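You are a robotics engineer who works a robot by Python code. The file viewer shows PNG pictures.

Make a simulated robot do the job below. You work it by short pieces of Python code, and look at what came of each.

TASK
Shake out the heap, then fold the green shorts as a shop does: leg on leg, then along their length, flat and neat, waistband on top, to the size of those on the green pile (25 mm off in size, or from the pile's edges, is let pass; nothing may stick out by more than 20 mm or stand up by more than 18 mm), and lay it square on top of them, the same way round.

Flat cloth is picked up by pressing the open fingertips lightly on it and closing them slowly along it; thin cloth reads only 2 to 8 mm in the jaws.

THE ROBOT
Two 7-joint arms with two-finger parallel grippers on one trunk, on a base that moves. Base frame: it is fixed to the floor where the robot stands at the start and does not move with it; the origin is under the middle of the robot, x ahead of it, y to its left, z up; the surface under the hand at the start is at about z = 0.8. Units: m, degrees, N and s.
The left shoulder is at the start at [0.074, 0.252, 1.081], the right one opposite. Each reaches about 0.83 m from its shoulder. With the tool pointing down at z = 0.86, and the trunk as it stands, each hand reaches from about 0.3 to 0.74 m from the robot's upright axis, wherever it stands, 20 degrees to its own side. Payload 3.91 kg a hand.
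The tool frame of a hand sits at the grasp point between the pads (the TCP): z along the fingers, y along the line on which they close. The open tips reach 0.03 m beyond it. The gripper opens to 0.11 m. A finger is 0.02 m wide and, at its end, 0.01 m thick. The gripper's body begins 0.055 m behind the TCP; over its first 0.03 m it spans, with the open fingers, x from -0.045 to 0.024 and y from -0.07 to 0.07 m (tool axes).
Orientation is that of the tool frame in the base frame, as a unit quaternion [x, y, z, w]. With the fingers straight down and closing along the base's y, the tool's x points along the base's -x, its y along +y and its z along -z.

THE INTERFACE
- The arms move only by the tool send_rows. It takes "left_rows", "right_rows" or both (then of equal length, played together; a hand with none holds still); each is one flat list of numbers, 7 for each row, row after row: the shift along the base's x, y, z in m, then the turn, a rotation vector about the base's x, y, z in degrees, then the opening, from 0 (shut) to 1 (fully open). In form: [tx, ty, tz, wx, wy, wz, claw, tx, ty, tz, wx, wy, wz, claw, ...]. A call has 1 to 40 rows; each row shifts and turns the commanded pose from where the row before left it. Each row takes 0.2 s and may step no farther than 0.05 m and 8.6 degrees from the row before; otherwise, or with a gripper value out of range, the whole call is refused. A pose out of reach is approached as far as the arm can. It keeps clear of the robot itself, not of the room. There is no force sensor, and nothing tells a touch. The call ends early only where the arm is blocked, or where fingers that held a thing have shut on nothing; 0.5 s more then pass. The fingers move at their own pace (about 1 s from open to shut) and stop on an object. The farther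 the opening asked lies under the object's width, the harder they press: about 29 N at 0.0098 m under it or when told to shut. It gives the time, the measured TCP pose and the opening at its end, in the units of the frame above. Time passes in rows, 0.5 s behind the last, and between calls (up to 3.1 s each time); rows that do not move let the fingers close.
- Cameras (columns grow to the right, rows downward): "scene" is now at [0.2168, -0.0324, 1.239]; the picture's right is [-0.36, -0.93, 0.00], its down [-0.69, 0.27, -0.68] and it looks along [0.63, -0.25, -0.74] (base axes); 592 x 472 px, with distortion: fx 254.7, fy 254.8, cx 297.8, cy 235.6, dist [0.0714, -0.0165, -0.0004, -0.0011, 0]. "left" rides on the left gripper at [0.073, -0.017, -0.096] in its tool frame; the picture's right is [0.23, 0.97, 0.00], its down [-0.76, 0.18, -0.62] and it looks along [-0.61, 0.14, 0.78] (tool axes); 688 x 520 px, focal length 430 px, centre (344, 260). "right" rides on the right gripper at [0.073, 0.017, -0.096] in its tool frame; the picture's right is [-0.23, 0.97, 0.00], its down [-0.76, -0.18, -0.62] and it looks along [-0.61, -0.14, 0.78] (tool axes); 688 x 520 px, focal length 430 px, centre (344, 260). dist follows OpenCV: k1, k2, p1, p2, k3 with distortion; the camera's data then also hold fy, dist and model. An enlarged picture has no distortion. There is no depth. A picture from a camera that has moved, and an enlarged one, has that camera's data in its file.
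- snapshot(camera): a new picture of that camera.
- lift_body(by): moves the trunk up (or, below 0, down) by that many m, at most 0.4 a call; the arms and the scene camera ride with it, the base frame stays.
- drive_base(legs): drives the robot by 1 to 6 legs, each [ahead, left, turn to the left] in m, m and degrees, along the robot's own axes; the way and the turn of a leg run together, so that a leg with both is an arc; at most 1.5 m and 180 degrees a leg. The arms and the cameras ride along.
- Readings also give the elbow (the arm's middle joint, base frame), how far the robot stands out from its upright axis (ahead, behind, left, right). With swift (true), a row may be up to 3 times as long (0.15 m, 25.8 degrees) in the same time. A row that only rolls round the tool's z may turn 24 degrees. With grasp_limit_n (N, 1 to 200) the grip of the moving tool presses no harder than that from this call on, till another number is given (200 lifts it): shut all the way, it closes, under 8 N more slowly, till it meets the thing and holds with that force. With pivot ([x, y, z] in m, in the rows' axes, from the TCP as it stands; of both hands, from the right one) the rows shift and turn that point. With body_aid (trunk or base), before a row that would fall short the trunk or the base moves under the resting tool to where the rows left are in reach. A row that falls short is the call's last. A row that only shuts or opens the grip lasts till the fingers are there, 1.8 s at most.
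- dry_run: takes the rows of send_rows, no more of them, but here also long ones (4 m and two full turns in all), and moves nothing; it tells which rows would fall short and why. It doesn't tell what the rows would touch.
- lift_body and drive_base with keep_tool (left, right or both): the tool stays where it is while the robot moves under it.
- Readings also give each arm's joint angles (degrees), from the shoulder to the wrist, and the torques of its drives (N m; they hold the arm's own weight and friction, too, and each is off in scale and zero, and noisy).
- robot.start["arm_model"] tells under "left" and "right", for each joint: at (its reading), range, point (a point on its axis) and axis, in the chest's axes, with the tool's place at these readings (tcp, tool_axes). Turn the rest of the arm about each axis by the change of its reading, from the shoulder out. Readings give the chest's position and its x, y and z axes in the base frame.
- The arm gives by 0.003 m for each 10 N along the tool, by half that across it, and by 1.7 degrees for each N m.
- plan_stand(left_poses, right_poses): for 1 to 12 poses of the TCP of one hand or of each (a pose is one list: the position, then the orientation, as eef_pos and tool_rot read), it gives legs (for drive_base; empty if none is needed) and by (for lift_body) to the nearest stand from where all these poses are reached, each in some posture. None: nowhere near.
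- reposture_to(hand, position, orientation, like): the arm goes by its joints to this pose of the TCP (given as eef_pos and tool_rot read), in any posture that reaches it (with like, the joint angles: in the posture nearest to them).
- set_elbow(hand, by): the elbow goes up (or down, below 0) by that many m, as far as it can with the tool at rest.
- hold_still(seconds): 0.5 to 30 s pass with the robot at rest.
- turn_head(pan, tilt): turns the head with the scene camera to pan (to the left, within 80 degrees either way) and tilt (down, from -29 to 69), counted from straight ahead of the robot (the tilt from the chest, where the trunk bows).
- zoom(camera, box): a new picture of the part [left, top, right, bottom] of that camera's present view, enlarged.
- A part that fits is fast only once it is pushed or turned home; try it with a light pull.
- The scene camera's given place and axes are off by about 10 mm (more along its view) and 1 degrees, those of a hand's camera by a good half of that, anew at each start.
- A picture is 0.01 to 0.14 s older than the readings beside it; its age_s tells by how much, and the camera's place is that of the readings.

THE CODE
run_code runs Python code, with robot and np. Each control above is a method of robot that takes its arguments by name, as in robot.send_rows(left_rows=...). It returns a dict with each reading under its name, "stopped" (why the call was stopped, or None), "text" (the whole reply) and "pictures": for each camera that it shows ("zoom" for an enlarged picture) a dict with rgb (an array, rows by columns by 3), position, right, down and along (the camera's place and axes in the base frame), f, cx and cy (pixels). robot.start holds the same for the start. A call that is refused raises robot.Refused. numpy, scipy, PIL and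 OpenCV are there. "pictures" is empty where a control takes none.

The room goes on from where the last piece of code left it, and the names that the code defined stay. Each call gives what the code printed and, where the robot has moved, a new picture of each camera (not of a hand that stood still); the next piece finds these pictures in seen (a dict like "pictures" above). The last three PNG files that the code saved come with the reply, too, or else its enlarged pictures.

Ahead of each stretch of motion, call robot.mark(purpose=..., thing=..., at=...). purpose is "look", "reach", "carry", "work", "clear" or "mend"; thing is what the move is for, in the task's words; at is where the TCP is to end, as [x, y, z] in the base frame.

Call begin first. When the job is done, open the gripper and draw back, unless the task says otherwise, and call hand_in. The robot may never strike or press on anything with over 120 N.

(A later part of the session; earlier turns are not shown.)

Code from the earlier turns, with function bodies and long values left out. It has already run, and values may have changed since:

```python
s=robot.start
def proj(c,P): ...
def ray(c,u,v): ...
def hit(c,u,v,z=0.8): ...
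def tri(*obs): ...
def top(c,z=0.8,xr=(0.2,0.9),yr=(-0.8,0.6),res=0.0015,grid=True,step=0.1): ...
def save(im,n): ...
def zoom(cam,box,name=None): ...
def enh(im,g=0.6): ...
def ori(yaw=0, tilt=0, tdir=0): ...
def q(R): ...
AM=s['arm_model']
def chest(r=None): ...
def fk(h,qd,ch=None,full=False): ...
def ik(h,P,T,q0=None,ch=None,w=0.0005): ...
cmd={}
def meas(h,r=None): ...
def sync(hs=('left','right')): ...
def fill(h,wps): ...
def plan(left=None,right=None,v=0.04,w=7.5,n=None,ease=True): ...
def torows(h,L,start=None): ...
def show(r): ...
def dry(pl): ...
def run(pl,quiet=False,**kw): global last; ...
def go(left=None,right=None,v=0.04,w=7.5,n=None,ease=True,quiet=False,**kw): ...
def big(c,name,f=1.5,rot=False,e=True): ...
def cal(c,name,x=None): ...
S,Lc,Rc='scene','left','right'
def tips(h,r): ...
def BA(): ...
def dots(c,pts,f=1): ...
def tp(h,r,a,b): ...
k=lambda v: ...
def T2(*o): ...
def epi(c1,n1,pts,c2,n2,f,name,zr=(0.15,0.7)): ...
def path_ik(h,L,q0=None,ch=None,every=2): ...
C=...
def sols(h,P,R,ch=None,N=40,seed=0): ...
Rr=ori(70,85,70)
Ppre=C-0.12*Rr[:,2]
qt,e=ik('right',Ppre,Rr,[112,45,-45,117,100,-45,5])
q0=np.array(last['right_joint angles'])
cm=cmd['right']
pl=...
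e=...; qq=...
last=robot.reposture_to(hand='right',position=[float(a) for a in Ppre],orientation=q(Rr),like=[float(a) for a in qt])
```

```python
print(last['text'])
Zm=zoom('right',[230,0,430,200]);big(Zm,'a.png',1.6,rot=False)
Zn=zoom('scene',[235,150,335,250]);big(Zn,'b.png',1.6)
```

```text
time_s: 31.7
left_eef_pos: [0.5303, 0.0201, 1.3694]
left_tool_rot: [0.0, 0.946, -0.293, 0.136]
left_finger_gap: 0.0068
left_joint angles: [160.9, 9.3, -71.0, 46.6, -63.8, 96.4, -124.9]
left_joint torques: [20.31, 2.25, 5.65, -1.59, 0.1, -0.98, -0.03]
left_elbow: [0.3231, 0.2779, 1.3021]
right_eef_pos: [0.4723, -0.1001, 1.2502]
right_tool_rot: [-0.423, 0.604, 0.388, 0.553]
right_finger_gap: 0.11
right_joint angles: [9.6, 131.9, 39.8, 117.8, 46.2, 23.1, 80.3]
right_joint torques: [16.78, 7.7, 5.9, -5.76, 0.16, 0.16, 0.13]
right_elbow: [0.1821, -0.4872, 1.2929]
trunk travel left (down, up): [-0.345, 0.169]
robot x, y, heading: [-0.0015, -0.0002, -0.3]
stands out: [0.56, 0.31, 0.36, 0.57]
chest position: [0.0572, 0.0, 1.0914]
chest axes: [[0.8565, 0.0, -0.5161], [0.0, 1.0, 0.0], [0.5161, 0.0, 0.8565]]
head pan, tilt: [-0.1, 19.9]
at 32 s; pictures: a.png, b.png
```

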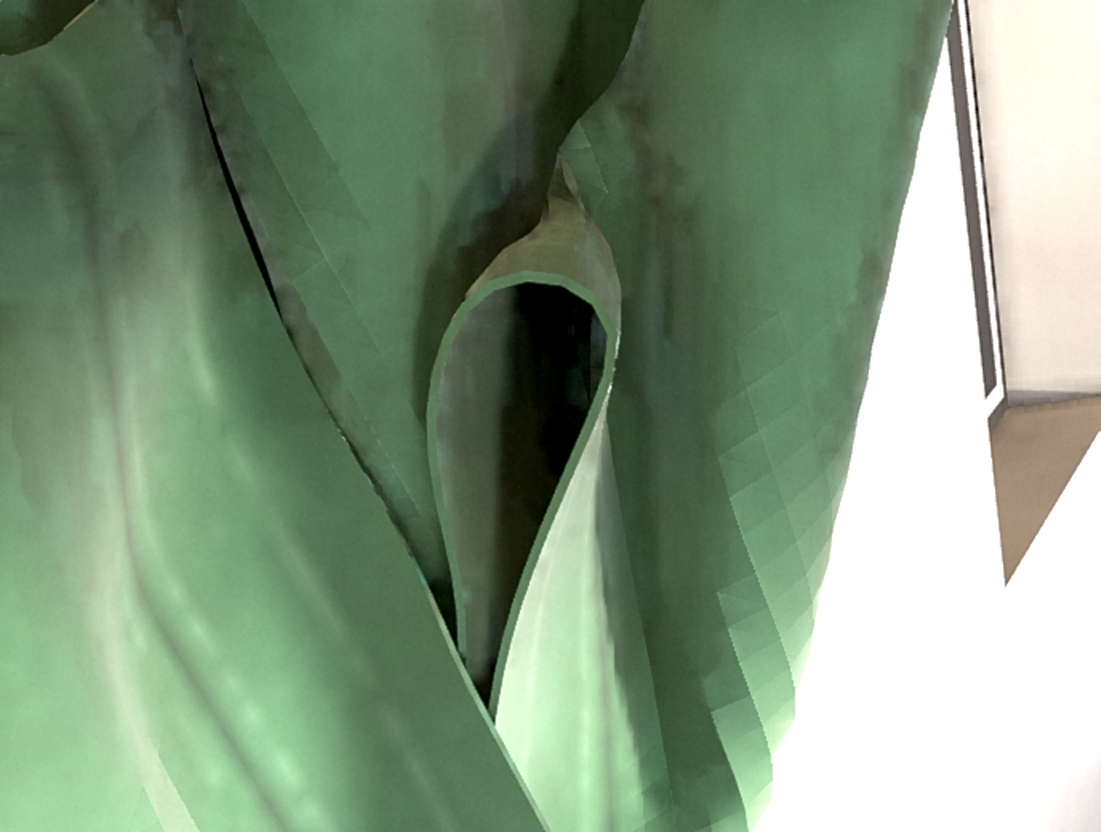

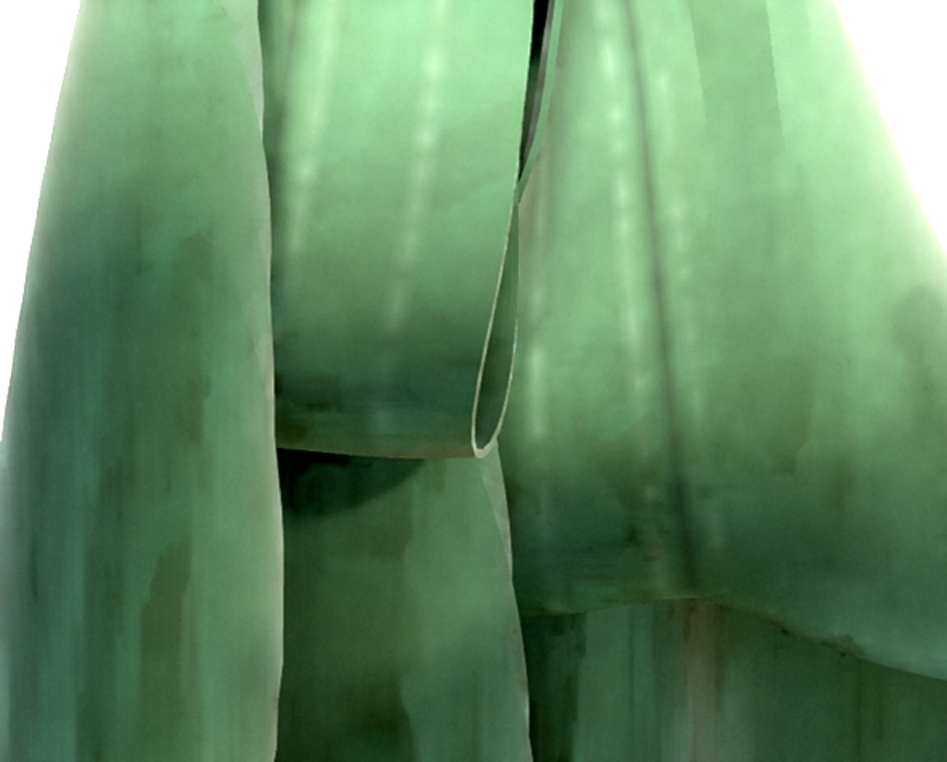

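```python
print('loop bottom',T2((S,Zn,482/1.6,456/1.6),(Rc,Zm,535/1.6,274/1.6)))
q0=np.array(last['right_joint angles'])
def jpath(h,q0,q1):
    P0=fk(h,q0)[0];P1=fk(h,q1)[0];dev=0;zmin=9;xm=0
    for u in np.linspace(0,1,21):
        P=fk(h,q0+(q1-q0)*u)[0];d=P1-P0
        t=np.clip((P-P0)@d/max(d@d,1e-9),0,1);dev=max(dev,np.linalg.norm(P-P0-t*d));zmin=min(zmin,P[2]);xm=max(xm,P[0])
    return round(dev,3),round(min(P0[2],P1[2])-zmin,3),round(xm,3)
for m,x,el in sols('right',Ppre,Rr,N=60):
    if x[1]<90: print(round(m),np.round(x),np.round(el,2),jpath('right',q0,x),jpath('right',np.array(s['right_joint angles']),x))
```

```text
loop bottom (array([0.5119, 0.0114, 1.2186]), array([0.0018, 0.0018]))
26 [107.  45. -34. 118.  99. -50.   4.] [ 0.32 -0.47  1.05] (np.float64(0.298), np.float64(0.004), np.float64(0.538)) (np.float64(0.104), np.float64(0.0), np.float64(0.491))
26 [102.  38. -26. 118.  94. -58.   5.] [ 0.34 -0.45  1.02] (np.float64(0.305), np.float64(0.011), np.float64(0.542)) (np.float64(0.105), np.float64(0.0), np.float64(0.492))
26 [ 95.  19.  -9. 118.  83. -79.   4.] [ 0.37 -0.36  0.97] (np.float64(0.335), np.float64(0.033), np.float64(0.552)) (np.float64(0.107), np.float64(0.0), np.float64(0.495))
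26 [ 95.  19.  -9. 118.  83. -79.   4.] [ 0.37 -0.36  0.97] (np.float64(0.335), np.float64(0.032), np.float64(0.552)) (np.float64(0.107), np.float64(0.0), np.float64(0.495))
17 [152.  60. -92. 118. -39.  21. 155.] [ 0.24 -0.52  1.18] (np.float64(0.246), np.float64(0.0), np.float64(0.487)) (np.float64(0.274), np.float64(0.0), np.float64(0.536))
4 [139.  59. -76. 118. -54.  26. 168.] [ 0.26 -0.52  1.15] (np.float64(0.232), np.float64(0.0), np.float64(0.484)) (np.float64(0.281), np.float64(0.0), np.float64(0.524))
2 [136.  58. -73. 118. -57.  28. 170.] [ 0.26 -0.52  1.14] (np.float64(0.229), np.float64(0.002), np.float64(0.483)) (np.float64(0.282), np.float64(0.0), np.float64(0.522))
2 [ 168.   58. -112.  118.  -10.   17.  130.] [ 0.22 -0.52  1.22] (np.float64(0.259), np.float64(0.0), np.float64(0.489)) (np.float64(0.25), np.float64(0.0), np.float64(0.551))
2 [136.  58. -73. 118. -57.  28. 170.] [ 0.26 -0.52  1.14] (np.float64(0.229), np.float64(0.002), np.float64(0.483)) (np.float64(0.282), np.float64(0.0), np.float64(0.522))
2 [136.  58. -73. 118. -57.  28. 170.] [ 0.26 -0.52  1.14] (np.float64(0.229), np.float64(0.002), np.float64(0.483)) (np.float64(0.282), np.float64(0.0), np.float64(0.522))
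2 [  97.  -13.   14.  118.   63. -113.   -6.] [ 0.38 -0.18  0.97] (np.float64(0.405), np.float64(0.066), np.float64(0.564)) (np.float64(0.127), np.float64(0.003), np.float64(0.502))
2 [ 168.   58. -112.  118.  -10.   17.  130.] [ 0.22 -0.52  1.22] (np.float64(0.259), np.float64(0.0), np.float64(0.489)) (np.float64(0.25), np.float64(0.0), np.float64(0.551))
at 32 s; pictures: none, as the robot has not moved
```

```python
C=np.array([0.514,0.016,1.238])
def chain(h,wps,ch=None,q0=None):
    pl=plan(**{h:wps});qq=np.array(q0 if q0 is not None else last[h+'_joint angles'],float)
    for i,(P,R,c) in enumerate(pl[h]):
        qq,e=ik(h,P,R,qq,ch)
        if i%4==3 or i==len(pl[h])-1: print(i,np.round(P,2),np.round(qq),round(e,4))
    return pl
for wps in ([(C,Rr,0.4),([0.47,-0.17,1.36],ori(90,50,60),0.4)],
            [(C,Rr,0.4),([0.42,-0.2,1.36],ori(90,45,40),0.4),([0.40,-0.2,1.1],ori(90,10,30),0.4),([0.60,-0.2,0.85],ori(90,0,0),0.4)],
            [(C,Rr,0.4),([0.42,-0.25,1.36],ori(90,45,40),0.4),([0.40,-0.25,1.1],ori(90,10,30),0.4),([0.60,-0.25,0.85],ori(90,0,0),0.4)]):
    dry(chain('right',wps))
```

```text
3 [0.51 0.01 1.24] [-12. 145.  62. 109.  53.   9.  72.] 0.0
7 [ 0.49 -0.1   1.31] [ 16. 145.  42.  97.   3.  42. 118.] 0.0
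10 [ 0.47 -0.17  1.36] [ 21. 145.  42.  84. -11.  65. 120.] 0.0
dry 11 every row is in reach
3 [0.51 0.01 1.24] [ -8. 145.  59. 109.  47.  10.  79.] 0.0
7 [ 0.46 -0.1   1.3 ] [ 23. 145.  39. 104.  -2.  37. 123.] 0.0
11 [ 0.42 -0.2   1.35] [ 35. 144.  36.  96. -23.  65. 124.] 0.0
15 [ 0.41 -0.2   1.19] [ 30. 145.  33. 114. -31.  64. 130.] 0.0
19 [ 0.44 -0.2   1.05] [  6. 145.  39. 119. -49.  62. 142.] 0.0
23 [ 0.54 -0.2   0.93] [-29. 145.  55. 100. -69.  68. 144.] 0.0
26 [ 0.6  -0.2   0.85] [-63. 145.  90.  83. -94.  85. 138.] 0.0101
dry 27 right hand would fall short: row 27 (row 27: joint 1, 2 at its end (1 is at the shoulder); short by 0.006 m and 0.0 degrees; another posture of the arm reaches the last pose; with body_aid the robot looks for a place from which the rows are in reach)
3 [0.51 0.   1.24] [ -8. 145.  59. 109.  48.  11.  78.] 0.0
7 [ 0.46 -0.13  1.3 ] [ 27. 145.  32. 104.   5.  40. 115.] 0.0
11 [ 0.42 -0.25  1.35] [ 41. 145.  24.  94. -16.  67. 113.] 0.0
15 [ 0.41 -0.25  1.19] [ 37. 145.  21. 114. -27.  64. 119.] 0.0
19 [ 0.44 -0.25  1.05] [ 14. 145.  25. 119. -44.  58. 130.] 0.0
23 [ 0.54 -0.25  0.93] [-19. 145.  39. 100. -61.  60. 134.] 0.0
26 [ 0.6  -0.25  0.85] [-47. 145.  63.  81. -77.  72. 131.] 0.0
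dry 27 every row is in reach
at 32 s; pictures: scene
```

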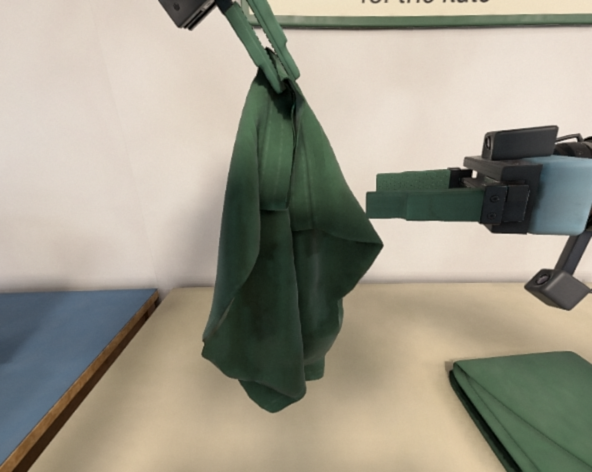

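```python
def jpath2(h,q0,q1):
    P0=fk(h,q0)[0];P1=fk(h,q1)[0];dev=0;zmin=9;xm=0
    for u in np.linspace(0,1,15):
        P=fk(h,q0+(q1-q0)*u)[0];dev=max(dev,np.linalg.norm(P-P0-u*(P1-P0)));zmin=min(zmin,P[2]);xm=max(xm,P[0])
    return round(float(dev),3),round(float(min(P0[2],P1[2])-zmin),3),round(float(xm),3)
print(fk('right',q0)[0])
for Pm in ([0.42,-0.22,1.2],[0.40,-0.26,1.18],[0.42,-0.3,1.2]):
    print(Pm)
    for m,x,el in sols('right',Pm,Rr,N=30):
        print('  ',round(m),np.round(x),np.round(el,2),jpath2('right',q0,x))
```

```text
[ 0.47219753 -0.09987182  1.24998834]
[0.42, -0.22, 1.2]
   18 [123.  84. -65. 126. -28.  36. 139.] [ 0.14 -0.58  1.1 ] (0.148, -0.0, 0.472)
   18 [ 97.  81. -37. 126. -35.  38. 145.] [ 0.15 -0.58  1.07] (0.119, 0.0, 0.472)
   18 [  38.  125.   -1.  126. -138.  -41. -106.] [ 0.08 -0.52  1.28] (0.117, 0.0, 0.54)
   18 [ 38. 122.   1. 126.  37.  39.  79.] [ 0.08 -0.54  1.26] (0.011, 0.0, 0.472)
   18 [ 34. 108.  14. 126.  11.  32. 103.] [ 0.1  -0.57  1.19] (0.02, 0.0, 0.472)
   18 [ 38. 124.   0. 126.  40.  40.  76.] [ 0.08 -0.53  1.27] (0.009, 0.0, 0.472)
   18 [ 75.  55.   1. 126. 116. -61. -10.] [ 0.23 -0.52  0.96] (0.209, 0.0, 0.504)
   18 [ 80.  28.  14. 126. 100. -88.  -1.] [ 0.31 -0.41  0.91] (0.257, 0.0, 0.5)
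   14 [ 38. 133.  -5. 126.  51.  47.  66.] [ 0.08 -0.5   1.31] (0.012, 0.0, 0.472)
   7 [-29.  96.  86. 126. 157. -34. -46.] [ 0.13 -0.58  1.11] (0.071, 0.002, 0.515)
   4 [-13.  96.  69. 126. 160. -34. -49.] [ 0.13 -0.58  1.12] (0.077, 0.003, 0.517)
   3 [  88.    7.   25.  126.   90. -112.    1.] [ 0.36 -0.3   0.92] (0.302, 0.004, 0.495)
   2 [ 36. 145. -11. 126.  62.  58.  57.] [ 0.08 -0.45  1.35] (0.029, 0.005, 0.472)
   2 [  36.  111.   10.  126. -162.  -33.  -84.] [ 0.09 -0.56  1.21] (0.109, 0.0, 0.529)
   2 [-64.  97. 123. 126. 150. -36. -40.] [ 0.14 -0.58  1.09] (0.066, 0.0, 0.509)
[0.4, -0.26, 1.18]
   17 [116.  93. -62. 127. -17.  40. 125.] [ 0.08 -0.59  1.09] (0.122, 0.0, 0.472)
   17 [  48.  125.  -15.  127. -142.  -48. -107.] [ 0.05 -0.53  1.27] (0.136, -0.0, 0.545)
   17 [-36.  87.  91. 127. -19.  41. 128.] [ 0.09 -0.59  1.09] (0.037, 0.0, 0.472)
   17 [ 52. 117. -14. 127.  27.  43.  84.] [ 0.05 -0.55  1.23] (0.024, 0.0, 0.472)
   17 [ 50. 120. -14. 127.  31.  44.  80.] [ 0.05 -0.54  1.24] (0.02, 0.0, 0.472)
   17 [  4.  87.  52. 127. -23.  42. 131.] [ 0.09 -0.59  1.08] (0.025, 0.0, 0.472)
   17 [ 54.  69.  14. 127. 133. -54. -26.] [ 0.15 -0.57  0.99] (0.161, -0.0, 0.511)
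   17 [ 61.  56.  15. 127. 122. -65. -16.] [ 0.19 -0.53  0.94] (0.187, 0.0, 0.506)
   17 [ 76.  25.  25. 127. 105. -97.  -2.] [ 0.3  -0.4   0.89] (0.25, 0.0, 0.498)
   13 [ 44. 134. -18. 127.  48.  55.  64.] [ 0.05 -0.5   1.31] (0.019, 0.0, 0.472)
   4 [-25.  87.  80. 127. 160. -41. -51.] [ 0.09 -0.59  1.08] (0.087, 0.003, 0.521)
   2 [  55.  112.  -14.  127. -162.  -41.  -88.] [ 0.05 -0.56  1.2 ] (0.136, 0.0, 0.531)
   2 [  84.   12.   32.  127.   99. -113.    1.] [ 0.35 -0.34  0.91] (0.281, 0.0, 0.494)
   2 [ 39. 145. -21. 127.  58.  65.  55.] [ 0.07 -0.45  1.35] (0.036, 0.005, 0.472)
[0.42, -0.3, 1.2]
   27 [117.  91. -61. 117. -16.  49. 125.] [ 0.09 -0.59  1.09] (0.128, 0.0, 0.472)
   27 [-35.  89.  92. 117. -17.  49. 126.] [ 0.09 -0.59  1.09] (0.045, 0.0, 0.472)
   27 [ 58. 103. -10. 117.   2.  47. 108.] [ 0.07 -0.58  1.16] (0.047, 0.0, 0.472)
   27 [ 49. 119. -13. 117.  27.  52.  85.] [ 0.06 -0.55  1.24] (0.022, 0.0, 0.473)
   27 [ 48. 120. -13. 117.  28.  53.  84.] [ 0.05 -0.54  1.24] (0.02, 0.0, 0.473)
   27 [ 11.  88.  47. 117. -19.  50. 128.] [ 0.1  -0.59  1.08] (0.035, 0.0, 0.472)
   27 [ 67.  56.  14. 117. 125. -71. -20.] [ 0.2  -0.53  0.95] (0.205, 0.0, 0.514)
   27 [ 67.  56.  15. 117. 124. -72. -19.] [ 0.21 -0.53  0.95] (0.207, 0.0, 0.513)
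   19 [  45.  126.  -15.  117. -145.  -56. -103.] [ 0.06 -0.53  1.27] (0.151, 0.0, 0.565)
   14 [ 42. 133. -18. 117.  44.  61.  70.] [ 0.06 -0.5   1.3 ] (0.02, 0.0, 0.473)
   9 [  84.   23.   28.  117.  104. -106.   -5.] [ 0.33 -0.4   0.92] (0.277, 0.0, 0.499)
   2 [  52.  113.  -11.  117. -162.  -49.  -87.] [ 0.06 -0.56  1.21] (0.152, 0.0, 0.55)
   2 [  87.   18.   32.  117.  100. -113.   -3.] [ 0.35 -0.37  0.93] (0.292, 0.0, 0.497)
   2 [ 36. 145. -23. 117.  55.  71.  60.] [ 0.08 -0.45  1.35] (0.039, 0.009, 0.472)
   2 [-15.  89.  72. 117. 162. -49. -53.] [ 0.1  -0.59  1.09] (0.104, 0.008, 0.543)
at 32 s; pictures: none, as the robot has not moved
```

```python
Pm=np.array([0.42,-0.22,1.2])
qt,e=ik('right',Pm,Rr,[92,76,-28,126,140,-42,-30]);print(np.round(qt),e,jpath2('right',q0,qt))
robot.mark(purpose='mend',thing='right arm posture for the waistband corner',at=[float(a) for a in Pm])
last=robot.reposture_to(hand='right',position=[float(a) for a in Pm],orientation=q(Rr),like=[float(a) for a in qt])
cmd['right']=(Pm,Rr,1.0);show(last);print(last['right_elbow'])
```

```text
[ 90.  79. -28. 126. 141. -40. -31.] 2.741081034753993e-07 (0.192, 0.0, 0.505)
t 34.3 stopped None
left [0.53   0.02   1.3695] err [ 0.     -0.     -0.0005] 0.3 gap 0.0068 q [160.9, 9.3, -71.0, 46.8, -63.8, 96.3, -124.9] tq [19.86, 2.42, 5.06, -1.98, 0.1, -0.95, 0.03]
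right [ 0.4198 -0.2201  1.1998] err [-0.0002 -0.0001 -0.0002] 0.2 gap 0.11 q [36.9, 137.8, -7.3, 126.2, 56.5, 51.3, 61.6] tq [9.67, 9.95, 5.06, -5.68, 0.26, 0.61, 0.17]
base [-0.0015, -0.0002, -0.3] chest [0.057, 0.0, 1.0917]
[0.079, -0.4781, 1.327]
at 34 s; pictures: scene, right
```

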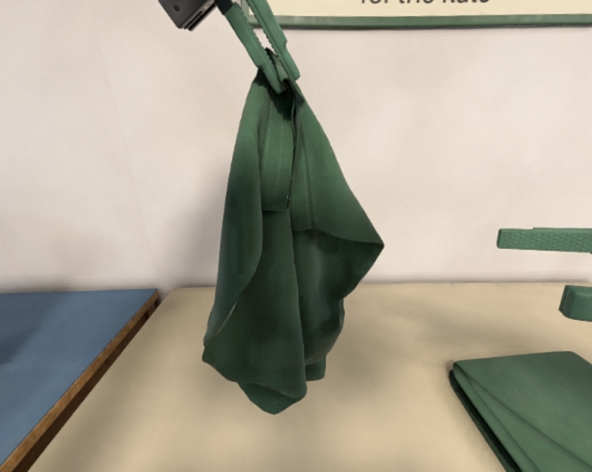

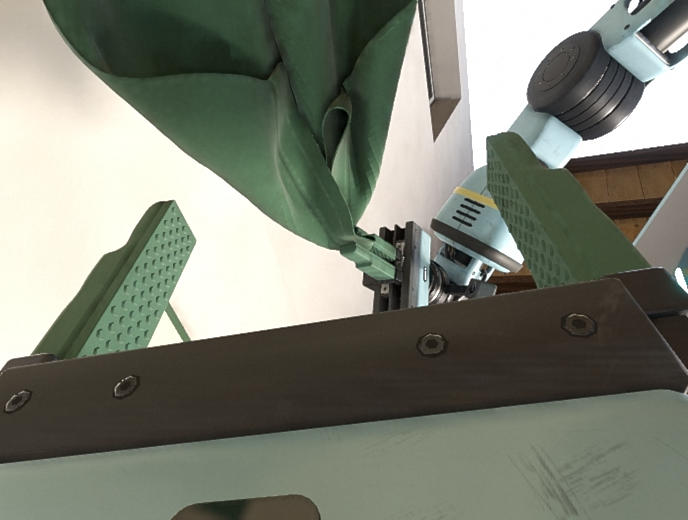

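```python
q0=np.array(last['right_joint angles'])
for Pt in ([0.42,-0.22,1.2],[0.445,-0.17,1.22],[0.46,-0.135,1.235],Ppre):
    print(np.round(Pt,3))
    for seed in ([140,70,-85,122,-35,28,150],[155,70,-100,122,-20,25,140],[166,70,-112,122,-10,25,130]):
        x,e=ik('right',np.array(Pt),Rr,seed,w=0.002)
        print('  ',np.round(x),round(e,4),np.round(fk('right',x,full=True)[2][3],2),jpath2('right',q0,x),jpath('right',q0,x)[0])
```

```text
[ 0.42 -0.22  1.2 ]
   [139.  84. -82. 126. -25.  35. 136.] 0.0 [ 0.13 -0.58  1.1 ] (0.108, 0.014, 0.42) 0.108
   [155.  84. -99. 126. -22.  34. 133.] 0.0 [ 0.13 -0.58  1.11] (0.124, 0.013, 0.42) 0.124
   [ 167.   84. -111.  126.  -19.   34.  131.] 0.0 [ 0.13 -0.58  1.12] (0.134, 0.013, 0.42) 0.133
[ 0.445 -0.17   1.22 ]
   [141.  74. -82. 124. -34.  29. 147.] 0.0 [ 0.19 -0.56  1.13] (0.126, 0.013, 0.445) 0.102
   [ 157.   74. -100.  124.  -24.   26.  138.] 0.0 [ 0.18 -0.56  1.15] (0.14, 0.009, 0.445) 0.117
   [ 168.   73. -113.  124.  -15.   25.  130.] 0.0 [ 0.17 -0.56  1.17] (0.148, 0.005, 0.445) 0.127
[ 0.46  -0.135  1.235]
   [145.  66. -85. 121. -39.  25. 153.] 0.0 [ 0.22 -0.55  1.15] (0.142, 0.013, 0.46) 0.103
   [ 159.   66. -101.  121.  -25.   22.  141.] 0.0 [ 0.21 -0.54  1.18] (0.153, 0.006, 0.46) 0.117
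   [ 168.   65. -112.  121.  -13.   21.  130.] 0.0 [ 0.2  -0.54  1.19] (0.16, 0.0, 0.46) 0.126
[ 0.472 -0.1    1.25 ]
   [150.  60. -90. 118. -42.  22. 158.] 0.0 [ 0.24 -0.52  1.18] (0.159, 0.011, 0.475) 0.107
   [ 161.   59. -103.  118.  -24.   18.  143.] 0.0 [ 0.23 -0.52  1.2 ] (0.167, 0.002, 0.474) 0.119
   [ 167.   58. -111.  118.  -11.   17.  131.] 0.0 [ 0.22 -0.52  1.22] (0.172, 0.0, 0.472) 0.126
at 34 s; pictures: none, as the robot has not moved
```

```python
qt,e=ik('right',Ppre,Rr,[160,59,-102,118,-25,18,144],w=0.002)
robot.mark(purpose='reach',thing='waistband corner of the green shorts',at=[float(a) for a in C])
last=robot.reposture_to(hand='right',position=[float(a) for a in Ppre],orientation=q(Rr),like=[float(a) for a in qt])
cmd['right']=(Ppre,Rr,1.0);show(last);print(last['right_elbow'])
Zm=zoom('right',[230,0,430,200]);big(Zm,'a.png',1.6,rot=False)
Zn=zoom('scene',[235,150,335,250]);big(Zn,'b.png',1.6)
```

```text
t 36.7 stopped None
left [0.5297 0.0199 1.3699] err [-0.0003 -0.0001 -0.0001] 0.3 gap 0.0068 q [160.9, 9.3, -71.0, 46.7, -63.8, 96.3, -124.9] tq [18.39, 3.43, 5.15, -1.14, 0.03, -1.17, 0.15]
right [ 0.4726 -0.1007  1.251 ] err [ 0.0005 -0.0004  0.0005] 0.2 gap 0.11 q [9.6, 131.9, 39.7, 117.5, 45.5, 23.4, 81.0] tq [15.71, 6.6, 6.01, -5.66, 0.17, 0.1, 0.11]
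base [-0.0015, -0.0002, -0.3] chest [0.0569, 0.0, 1.0917]
[0.1821, -0.487, 1.2929]
at 37 s; pictures: scene, right, a.png, b.png
```

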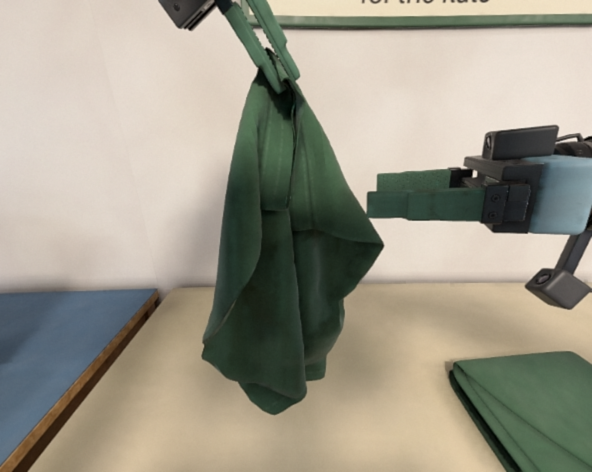

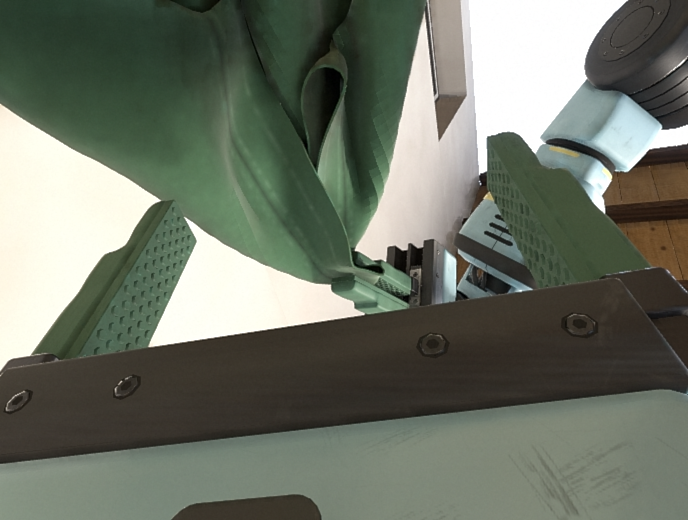

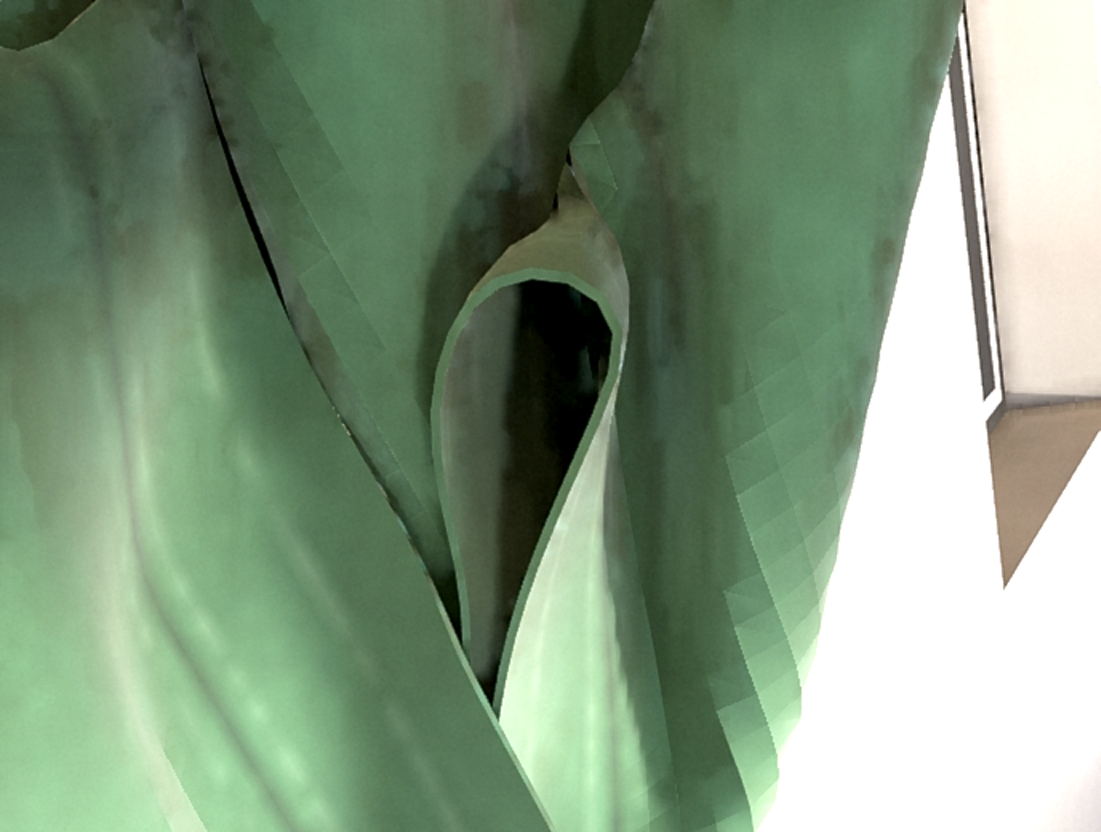

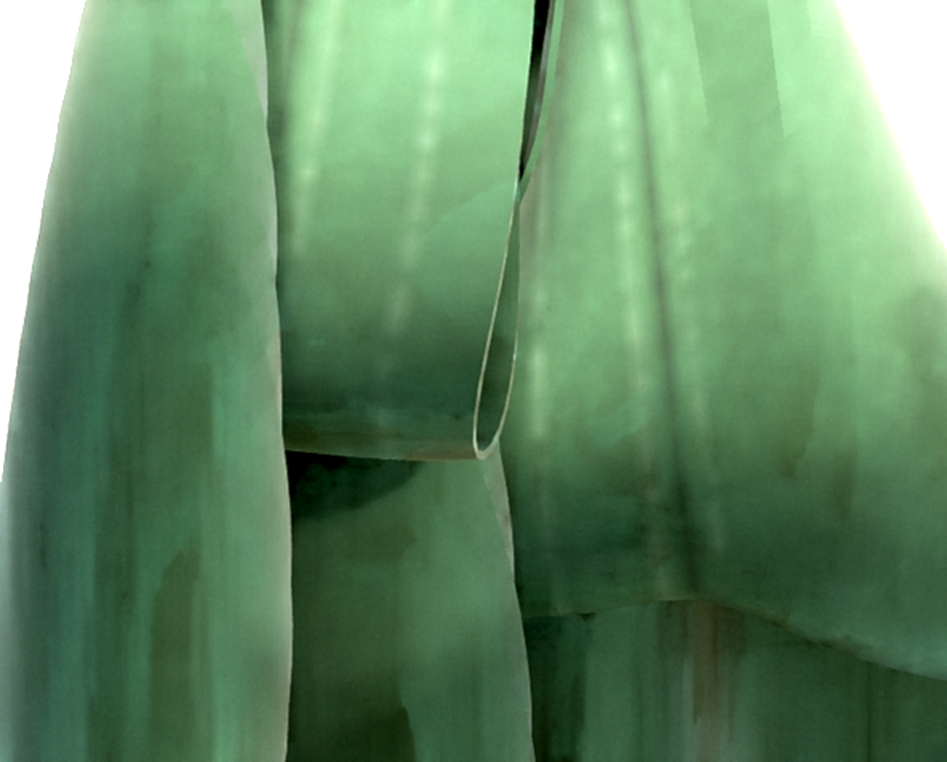

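```python
def hitp(c,n,u,v,p0,nrm):
    c=cal(c,n);d=ray(c,u,v);nrm=np.array(nrm,float);t=(np.array(p0)-c['position'])@nrm/(d@nrm);return np.round(c['position']+t*d,4)
print('loop bottom',T2((S,Zn,482/1.6,458/1.6),(Rc,Zm,535/1.6,272/1.6)))
for u,v in ((435,400),(435,500),(460,640),(618,340),(580,450),(530,580),(497,700)):
    print((u,v),hitp(Zm,Rc,u/1.6,v/1.6,[0.5,0.008,0],[0,1,0]))
for u,v in ((476,430),(490,330),(505,240),(515,380),(518,250)): print('S',hitp(Zn,S,u/1.6,v/1.6,[0.512,0,0],[1,0,0]))
for y in (0.0,0.02): print('far half edge',[hitp(Zm,Rc,u/1.6,v/1.6,[0.5,y,0],[0,1,0]) for u,v in((205,80),(285,310),(390,510))])
print('seam',hitp(Zm,Rc,570/1.6,200/1.6,[0,0,1.218],[0,0,1]))
```

```text
loop bottom (array([0.5125, 0.0113, 1.2186]), array([0.002, 0.002]))
(435, 400) [0.5289 0.008  1.2325]
(435, 500) [0.5327 0.008  1.2446]
(460, 640) [0.5347 0.008  1.2634]
(618, 340) [0.5031 0.008  1.2288]
(580, 450) [0.511  0.008  1.2406]
(530, 580) [0.5221 0.008  1.2561]
(497, 700) [0.5316 0.008  1.2722]
S [0.512  0.0127 1.221 ]
S [0.512  0.0106 1.2358]
S [0.512  0.0083 1.2486]
S [0.512  0.007  1.2285]
S [0.512  0.0065 1.2472]
far half edge [array([0.5425, 0.    , 1.1933]), array([0.5411, 0.    , 1.2181]), array([0.5347, 0.    , 1.2429])]
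far half edge [array([0.5558, 0.02  , 1.194 ]), array([0.5542, 0.02  , 1.2213]), array([0.5472, 0.02  , 1.2486])]
seam [0.5221 0.0446 1.218 ]
at 37 s; pictures: none, as the robot has not moved
```

```python
C=np.array([0.517,0.018,1.232]);zt=Rr[:,2]
pl=plan(right=[(C-0.075*zt,Rr,0.38),(C,Rr,0.38)],v=[0.025,0.022])
pl['right']=[(P,R,0.38) for P,R,c in pl['right']]
if dry(pl):
    robot.mark(purpose='reach',thing='waistband corner of the green shorts',at=[float(a) for a in C])
    run(pl)
    Zn=zoom('scene',[220,130,380,260],'a.png')
```

```text
dry 8 every row is in reach
t 39.2 stopped None
left [0.5302 0.0202 1.3694] err [ 0.0002  0.0002 -0.0006] 0.3 gap 0.0068 q [160.9, 9.3, -71.0, 46.7, -63.9, 96.4, -124.9] tq [19.45, 3.11, 6.01, -1.67, 0.13, -1.19, -0.13]
right [0.5173 0.0181 1.2315] err [ 0.0003  0.0001 -0.0005] 0.2 gap 0.0414 q [-14.3, 145.1, 63.6, 108.4, 56.6, 8.0, 67.2] tq [21.28, 1.22, 6.87, -4.81, -0.12, 0.42, 0.13]
base [-0.0015, -0.0002, -0.3] chest [0.0571, 0.0001, 1.0916]
at 39 s; pictures: scene, right, a.png
```

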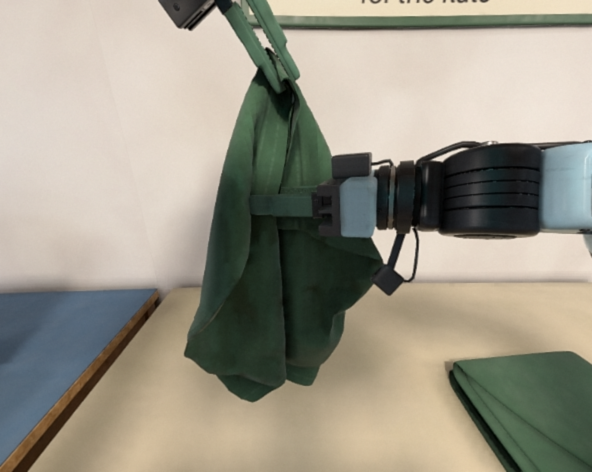

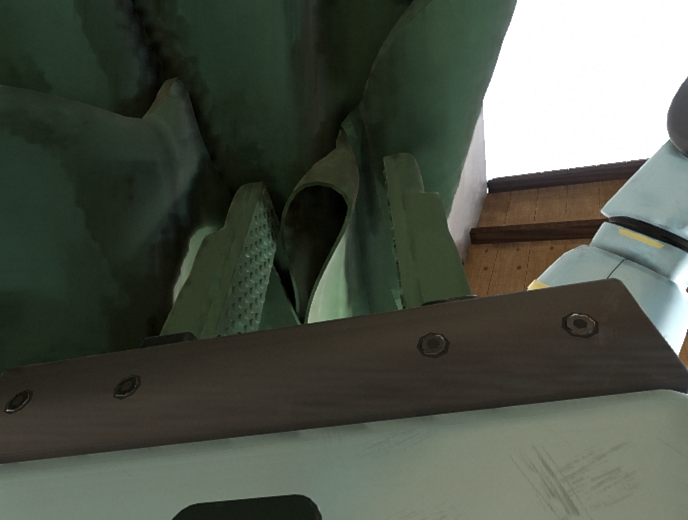

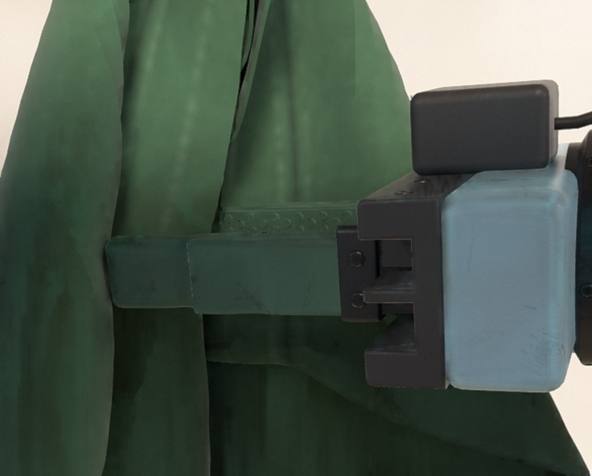

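```python
def grip(left=None,right=None,**kw):
    global last
    a={}
    for h,c in (('left',left),('right',right)):
        if c is not None: a[h+'_rows']=[0,0,0,0,0,0,float(c)];cmd[h]=(cmd[h][0],cmd[h][1],c)
    last=robot.send_rows(**a,**kw);show(last);return last
grip(right=0)
```

```text
t 43.5 stopped None
left [0.5301 0.0201 1.3695] err [ 0.0001  0.0001 -0.0005] 0.2 gap 0.0068 q [160.9, 9.3, -71.0, 46.7, -63.8, 96.4, -124.9] tq [19.62, 2.67, 5.44, -1.48, 0.11, -1.02, 0.03]
right [0.5172 0.0177 1.2315] err [ 0.0002 -0.0003 -0.0005] 0.3 gap 0.0032 q [-14.3, 145.1, 63.6, 108.5, 56.6, 8.0, 67.2] tq [22.16, 2.41, 6.54, -5.2, -0.13, 0.62, 0.16]
base [-0.0015, -0.0002, -0.3] chest [0.0571, 0.0, 1.0916]
at 44 s; pictures: scene, right
```

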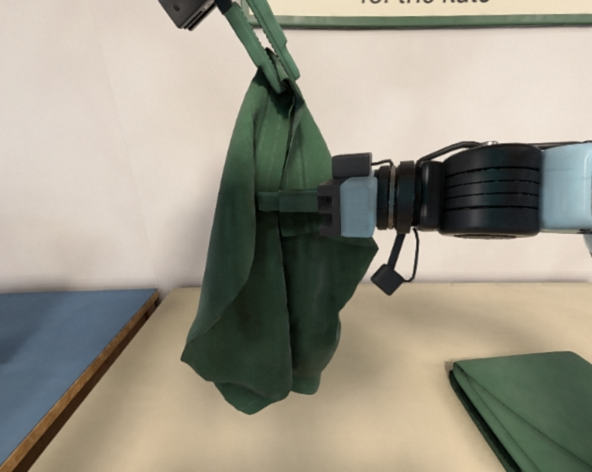

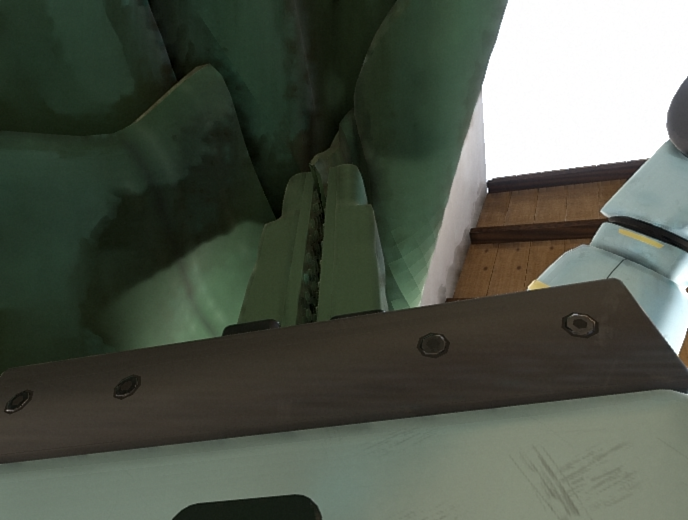

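```python
RrH=ori(82,52,68)
Rl0=cmd['left'][1];Rl=ori(110,85,-70)
pl1=plan(left=[([0.53,0.025,1.36],None,0),([0.525,0.015,1.335],None,0)],right=[([0.505,-0.075,1.275],ori(76,70,70),0),([0.49,-0.115,1.375],RrH,0)],v=0.03)
ok=dry(pl1)
sv=dict(cmd)
for h in pl1: cmd[h]=pl1[h][-1]
cmd['left']=(cmd['left'][0],cmd['left'][1],0.5)
pl2=plan(left=[([0.50,0.09,1.35],ori(20,48,-68),0.5),([0.47,0.18,1.22],ori(70,70,-70),0.5),([0.46,0.19,1.10],Rl,0.5)],v=0.04,w=8)
cmd.update(sv)
print(len(pl1['left']),len(pl2['left']))
allp={'left':pl1['left']+pl2['left'],'right':pl1['right']+[pl1['right'][-1]]*len(pl2['left'])}
dry(allp);print(path_ik('left',allp['left']),path_ik('right',pl1['right']))
```

```text
dry 9 every row is in reach
9 17
dry 26 every row is in reach
(array([112.,  79., -73., 126., -25.,  26., -61.]), np.float64(0.0)) (array([ -2., 145.,  76.,  75., -30.,  72., 145.]), np.float64(0.0))
at 47 s; pictures: scene
```

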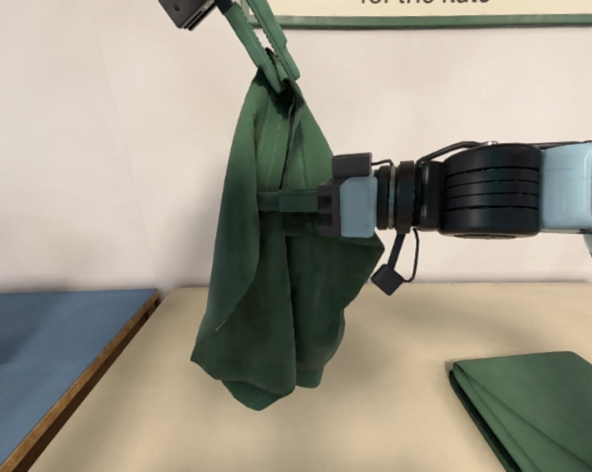

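```python
robot.mark(purpose='work',thing='green shorts (hang them from a waistband corner)',at=[0.49,-0.115,1.375])
run(pl1)
save(robot.snapshot(camera='scene')['pictures']['scene']['rgb'],'a.png')
if last['right_finger_gap']>0.001 and not last['stopped']:
    robot.mark(purpose='reach',thing='other waistband corner of the green shorts',at=[0.46,0.19,1.10])
    pl2['left']=[(cmd['left'][0],cmd['left'][1],0.5)]+pl2['left']
    run(pl2)
```

```text
t 49.4 stopped None
left [0.5218 0.0102 1.339 ] err [-0.0032 -0.0048  0.004 ] 1.6 gap 0.0067 q [157.0, 14.2, -70.7, 60.0, -63.7, 90.4, -119.2] tq [13.25, 8.56, 2.09, -3.55, -1.72, 3.67, -0.06]
right [ 0.4923 -0.1099  1.3684] err [ 0.0023  0.0051 -0.0066] 0.9 gap 0.0031 q [3.4, 147.2, 65.4, 75.0, -21.4, 68.8, 140.7] tq [25.97, -4.75, 6.19, -12.96, -0.21, -0.95, 0.15]
base [-0.0015, -0.0002, -0.3] chest [0.0572, 0.0, 1.0916]
t 54.1 stopped None
left [0.4602 0.1915 1.0988] err [ 0.0002  0.0015 -0.0012] 0.4 gap 0.055 q [109.6, 78.7, -71.1, 126.4, -25.6, 25.5, -60.8] tq [12.21, 3.8, 7.64, -0.66, 0.17, -0.5, 0.09]
right [ 0.4902 -0.115   1.3743] err [ 0.0002  0.     -0.0007] 0.2 gap 0.0031 q [3.7, 146.5, 65.4, 74.8, -21.1, 68.9, 140.2] tq [20.27, 4.31, 5.54, -6.61, 0.17, -1.47, 0.14]
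base [-0.0015, -0.0002, -0.3] chest [0.057, 0.0, 1.0922]
at 54 s; pictures: scene, right, left, a.png
```

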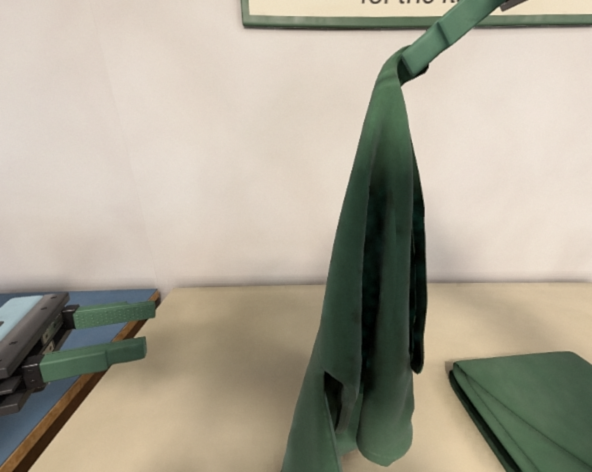

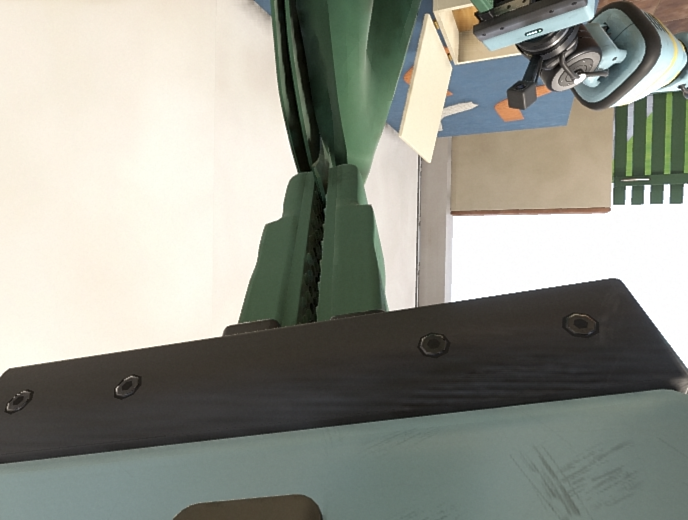

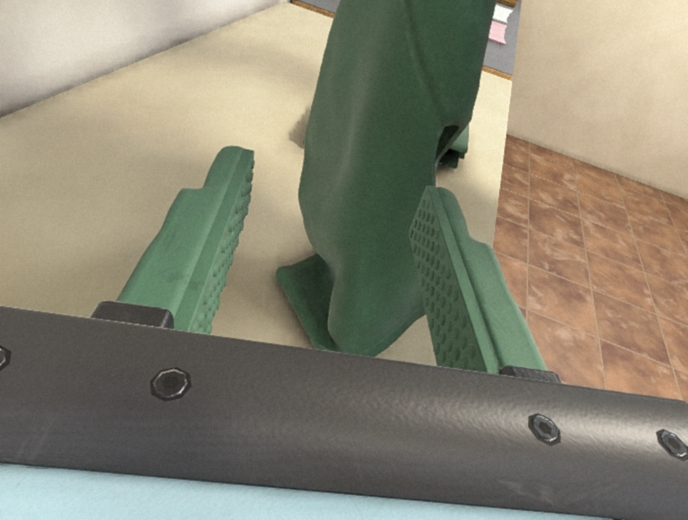

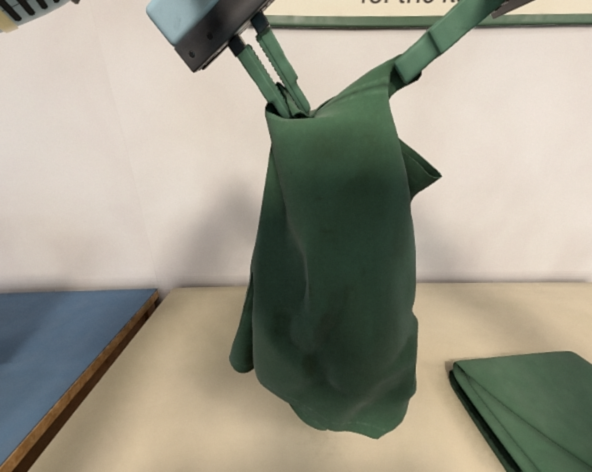

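```python
Zo=zoom('scene',[280,30,500,250]);big(Zo,'a.png',1.7)
Zp=zoom('scene',[270,260,480,470]);big(Zp,'b.png',1.7)
Zq=zoom('right',[220,0,460,200]);big(Zq,'c.png',1.4)
```

```text
at 57 s; pictures: a.png, b.png, c.png
```

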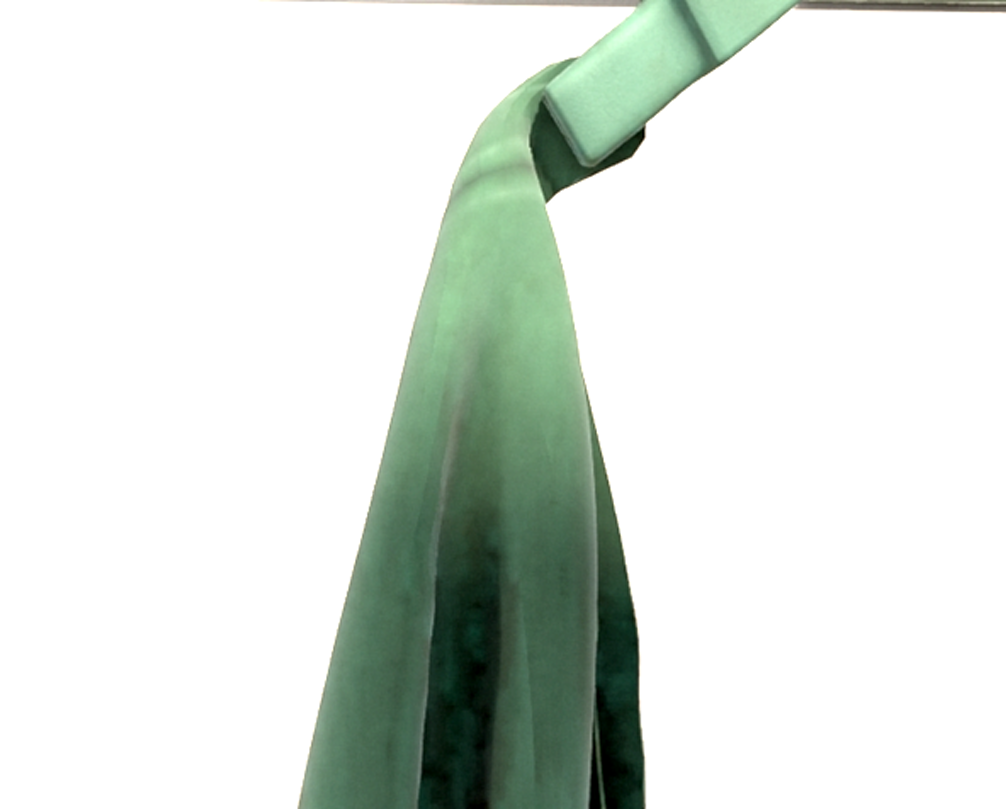

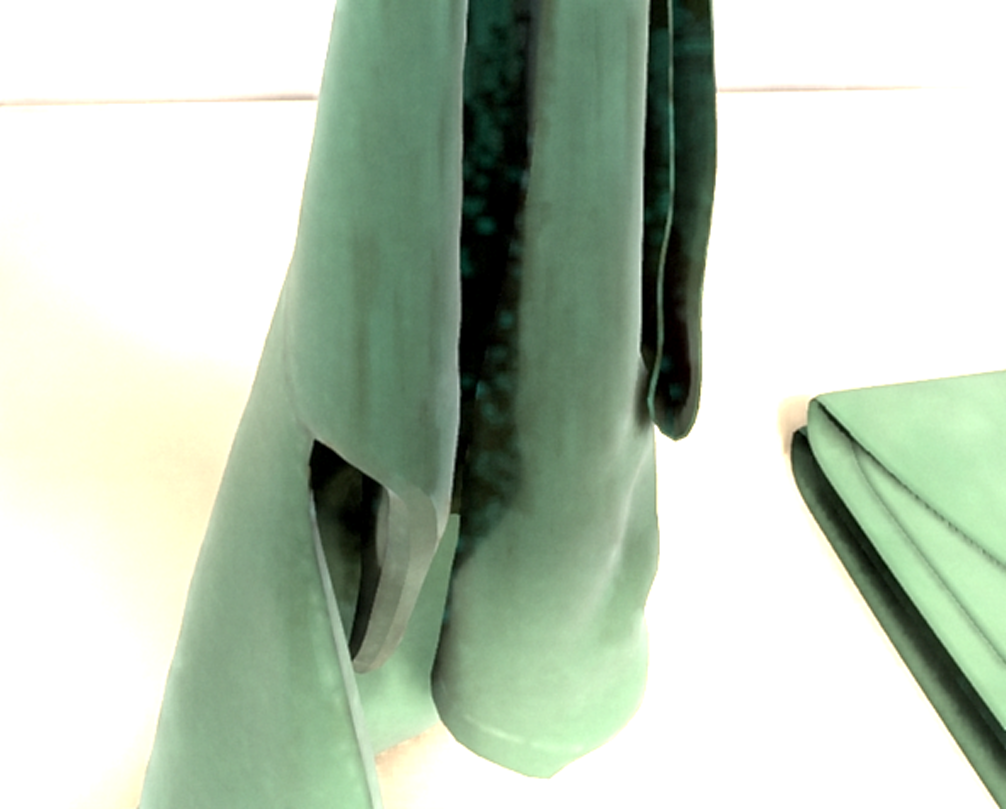

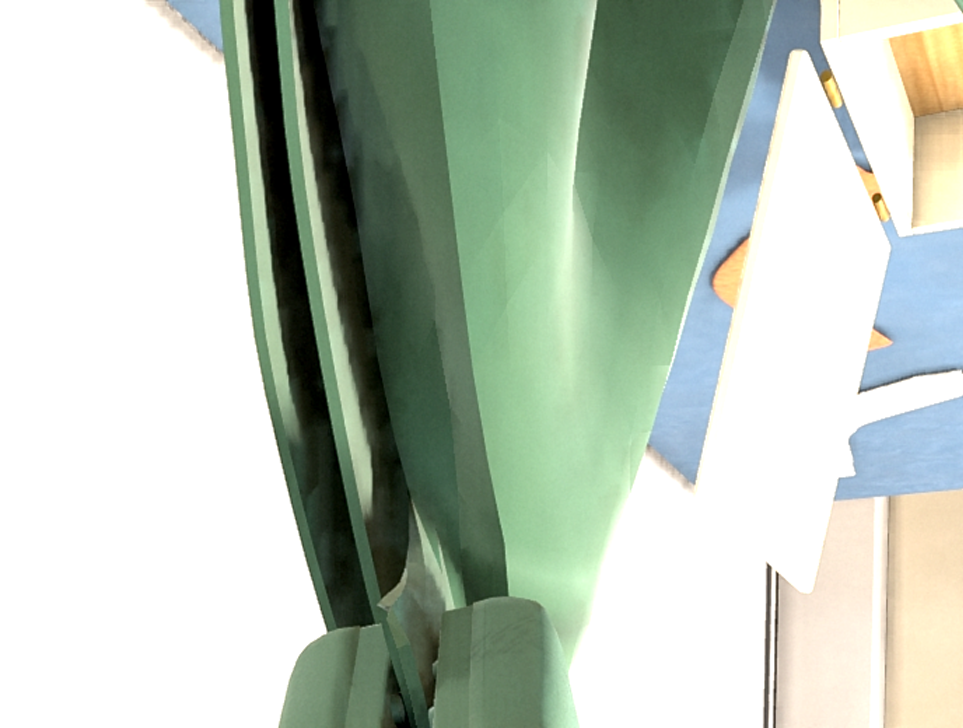

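```python
Rn=seen['right']
save(top(cal(Rn,Rc),xr=(-0.2,1.2),yr=(0.0,2.0),res=0.0025),'a.png')
print('corner guess',[hitp(Zp,S,678/1.7,438/1.7,[x,0,0],[1,0,0]) for x in (0.5,0.53,0.56)])
q0=np.array(last['right_joint angles'])
for P in ([0.45,-0.27,1.36],[0.42,-0.3,1.36],[0.45,-0.32,1.38],[0.42,-0.3,1.30]):
    for o in ((90,45,0),(90,30,0),(90,20,30),(110,35,0),(90,10,0)):
        x,e=ik('right',np.array(P),ori(*o),q0);print(P,o,np.round(x),round(e,3))
```

```text
corner guess [array([ 0.5   , -0.1674,  0.9957]), array([ 0.53  , -0.1862,  0.963 ]), array([ 0.56  , -0.2051,  0.9303])]
[0.45, -0.27, 1.36] (90, 45, 0) [ 27. 140.  51.  95. -60.  79. 131.] 0.0
[0.45, -0.27, 1.36] (90, 30, 0) [ 21. 145.  53.  81. -52.  93. 124.] 0.0
[0.45, -0.27, 1.36] (90, 20, 30) [ 12. 145.  60.  70. -43. 104. 123.] 0.0
[0.45, -0.27, 1.36] (110, 35, 0) [ 22. 142.  55.  86. -55.  90. 107.] 0.0
[0.45, -0.27, 1.36] (90, 10, 0) [  6. 145.  70.  70. -52. 113. 126.] 0.019
[0.42, -0.3, 1.36] (90, 45, 0) [ 30. 134.  52.  98. -62.  84. 130.] 0.0
[0.42, -0.3, 1.36] (90, 30, 0) [ 25. 140.  52.  85. -52.  96. 124.] 0.0
[0.42, -0.3, 1.36] (90, 20, 30) [ 18. 141.  55.  74. -41. 105. 122.] 0.0
[0.42, -0.3, 1.36] (110, 35, 0) [ 25. 137.  56.  90. -57.  93. 107.] 0.0
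[0.42, -0.3, 1.36] (90, 10, 0) [ 16. 145.  56.  71. -45. 113. 121.] 0.008
[0.45, -0.32, 1.38] (90, 45, 0) [ 28. 137.  50.  89. -61.  83. 123.] 0.0
[0.45, -0.32, 1.38] (90, 30, 0) [ 22. 143.  50.  75. -52.  97. 116.] 0.0
[0.45, -0.32, 1.38] (90, 20, 30) [ 12. 144.  58.  61. -45. 110. 115.] 0.0
[0.45, -0.32, 1.38] (110, 35, 0) [ 22. 140.  53.  79. -56.  94.  99.] 0.0
[0.45, -0.32, 1.38] (90, 10, 0) [ 12. 145.  59.  64. -50. 113. 116.] 0.023
[0.42, -0.3, 1.3] (90, 45, 0) [ 29. 126.  53. 111. -68.  81. 137.] 0.0
[0.42, -0.3, 1.3] (90, 30, 0) [ 25. 133.  51.  99. -56.  90. 130.] 0.0
[0.42, -0.3, 1.3] (90, 20, 30) [ 19. 133.  54.  89. -44.  97. 127.] 0.0
[0.42, -0.3, 1.3] (110, 35, 0) [ 24. 130.  55. 103. -61.  89. 113.] 0.0
[0.42, -0.3, 1.3] (90, 10, 0) [ 17. 141.  51.  85. -45. 106. 124.] 0.0
at 57 s; pictures: a.png
```

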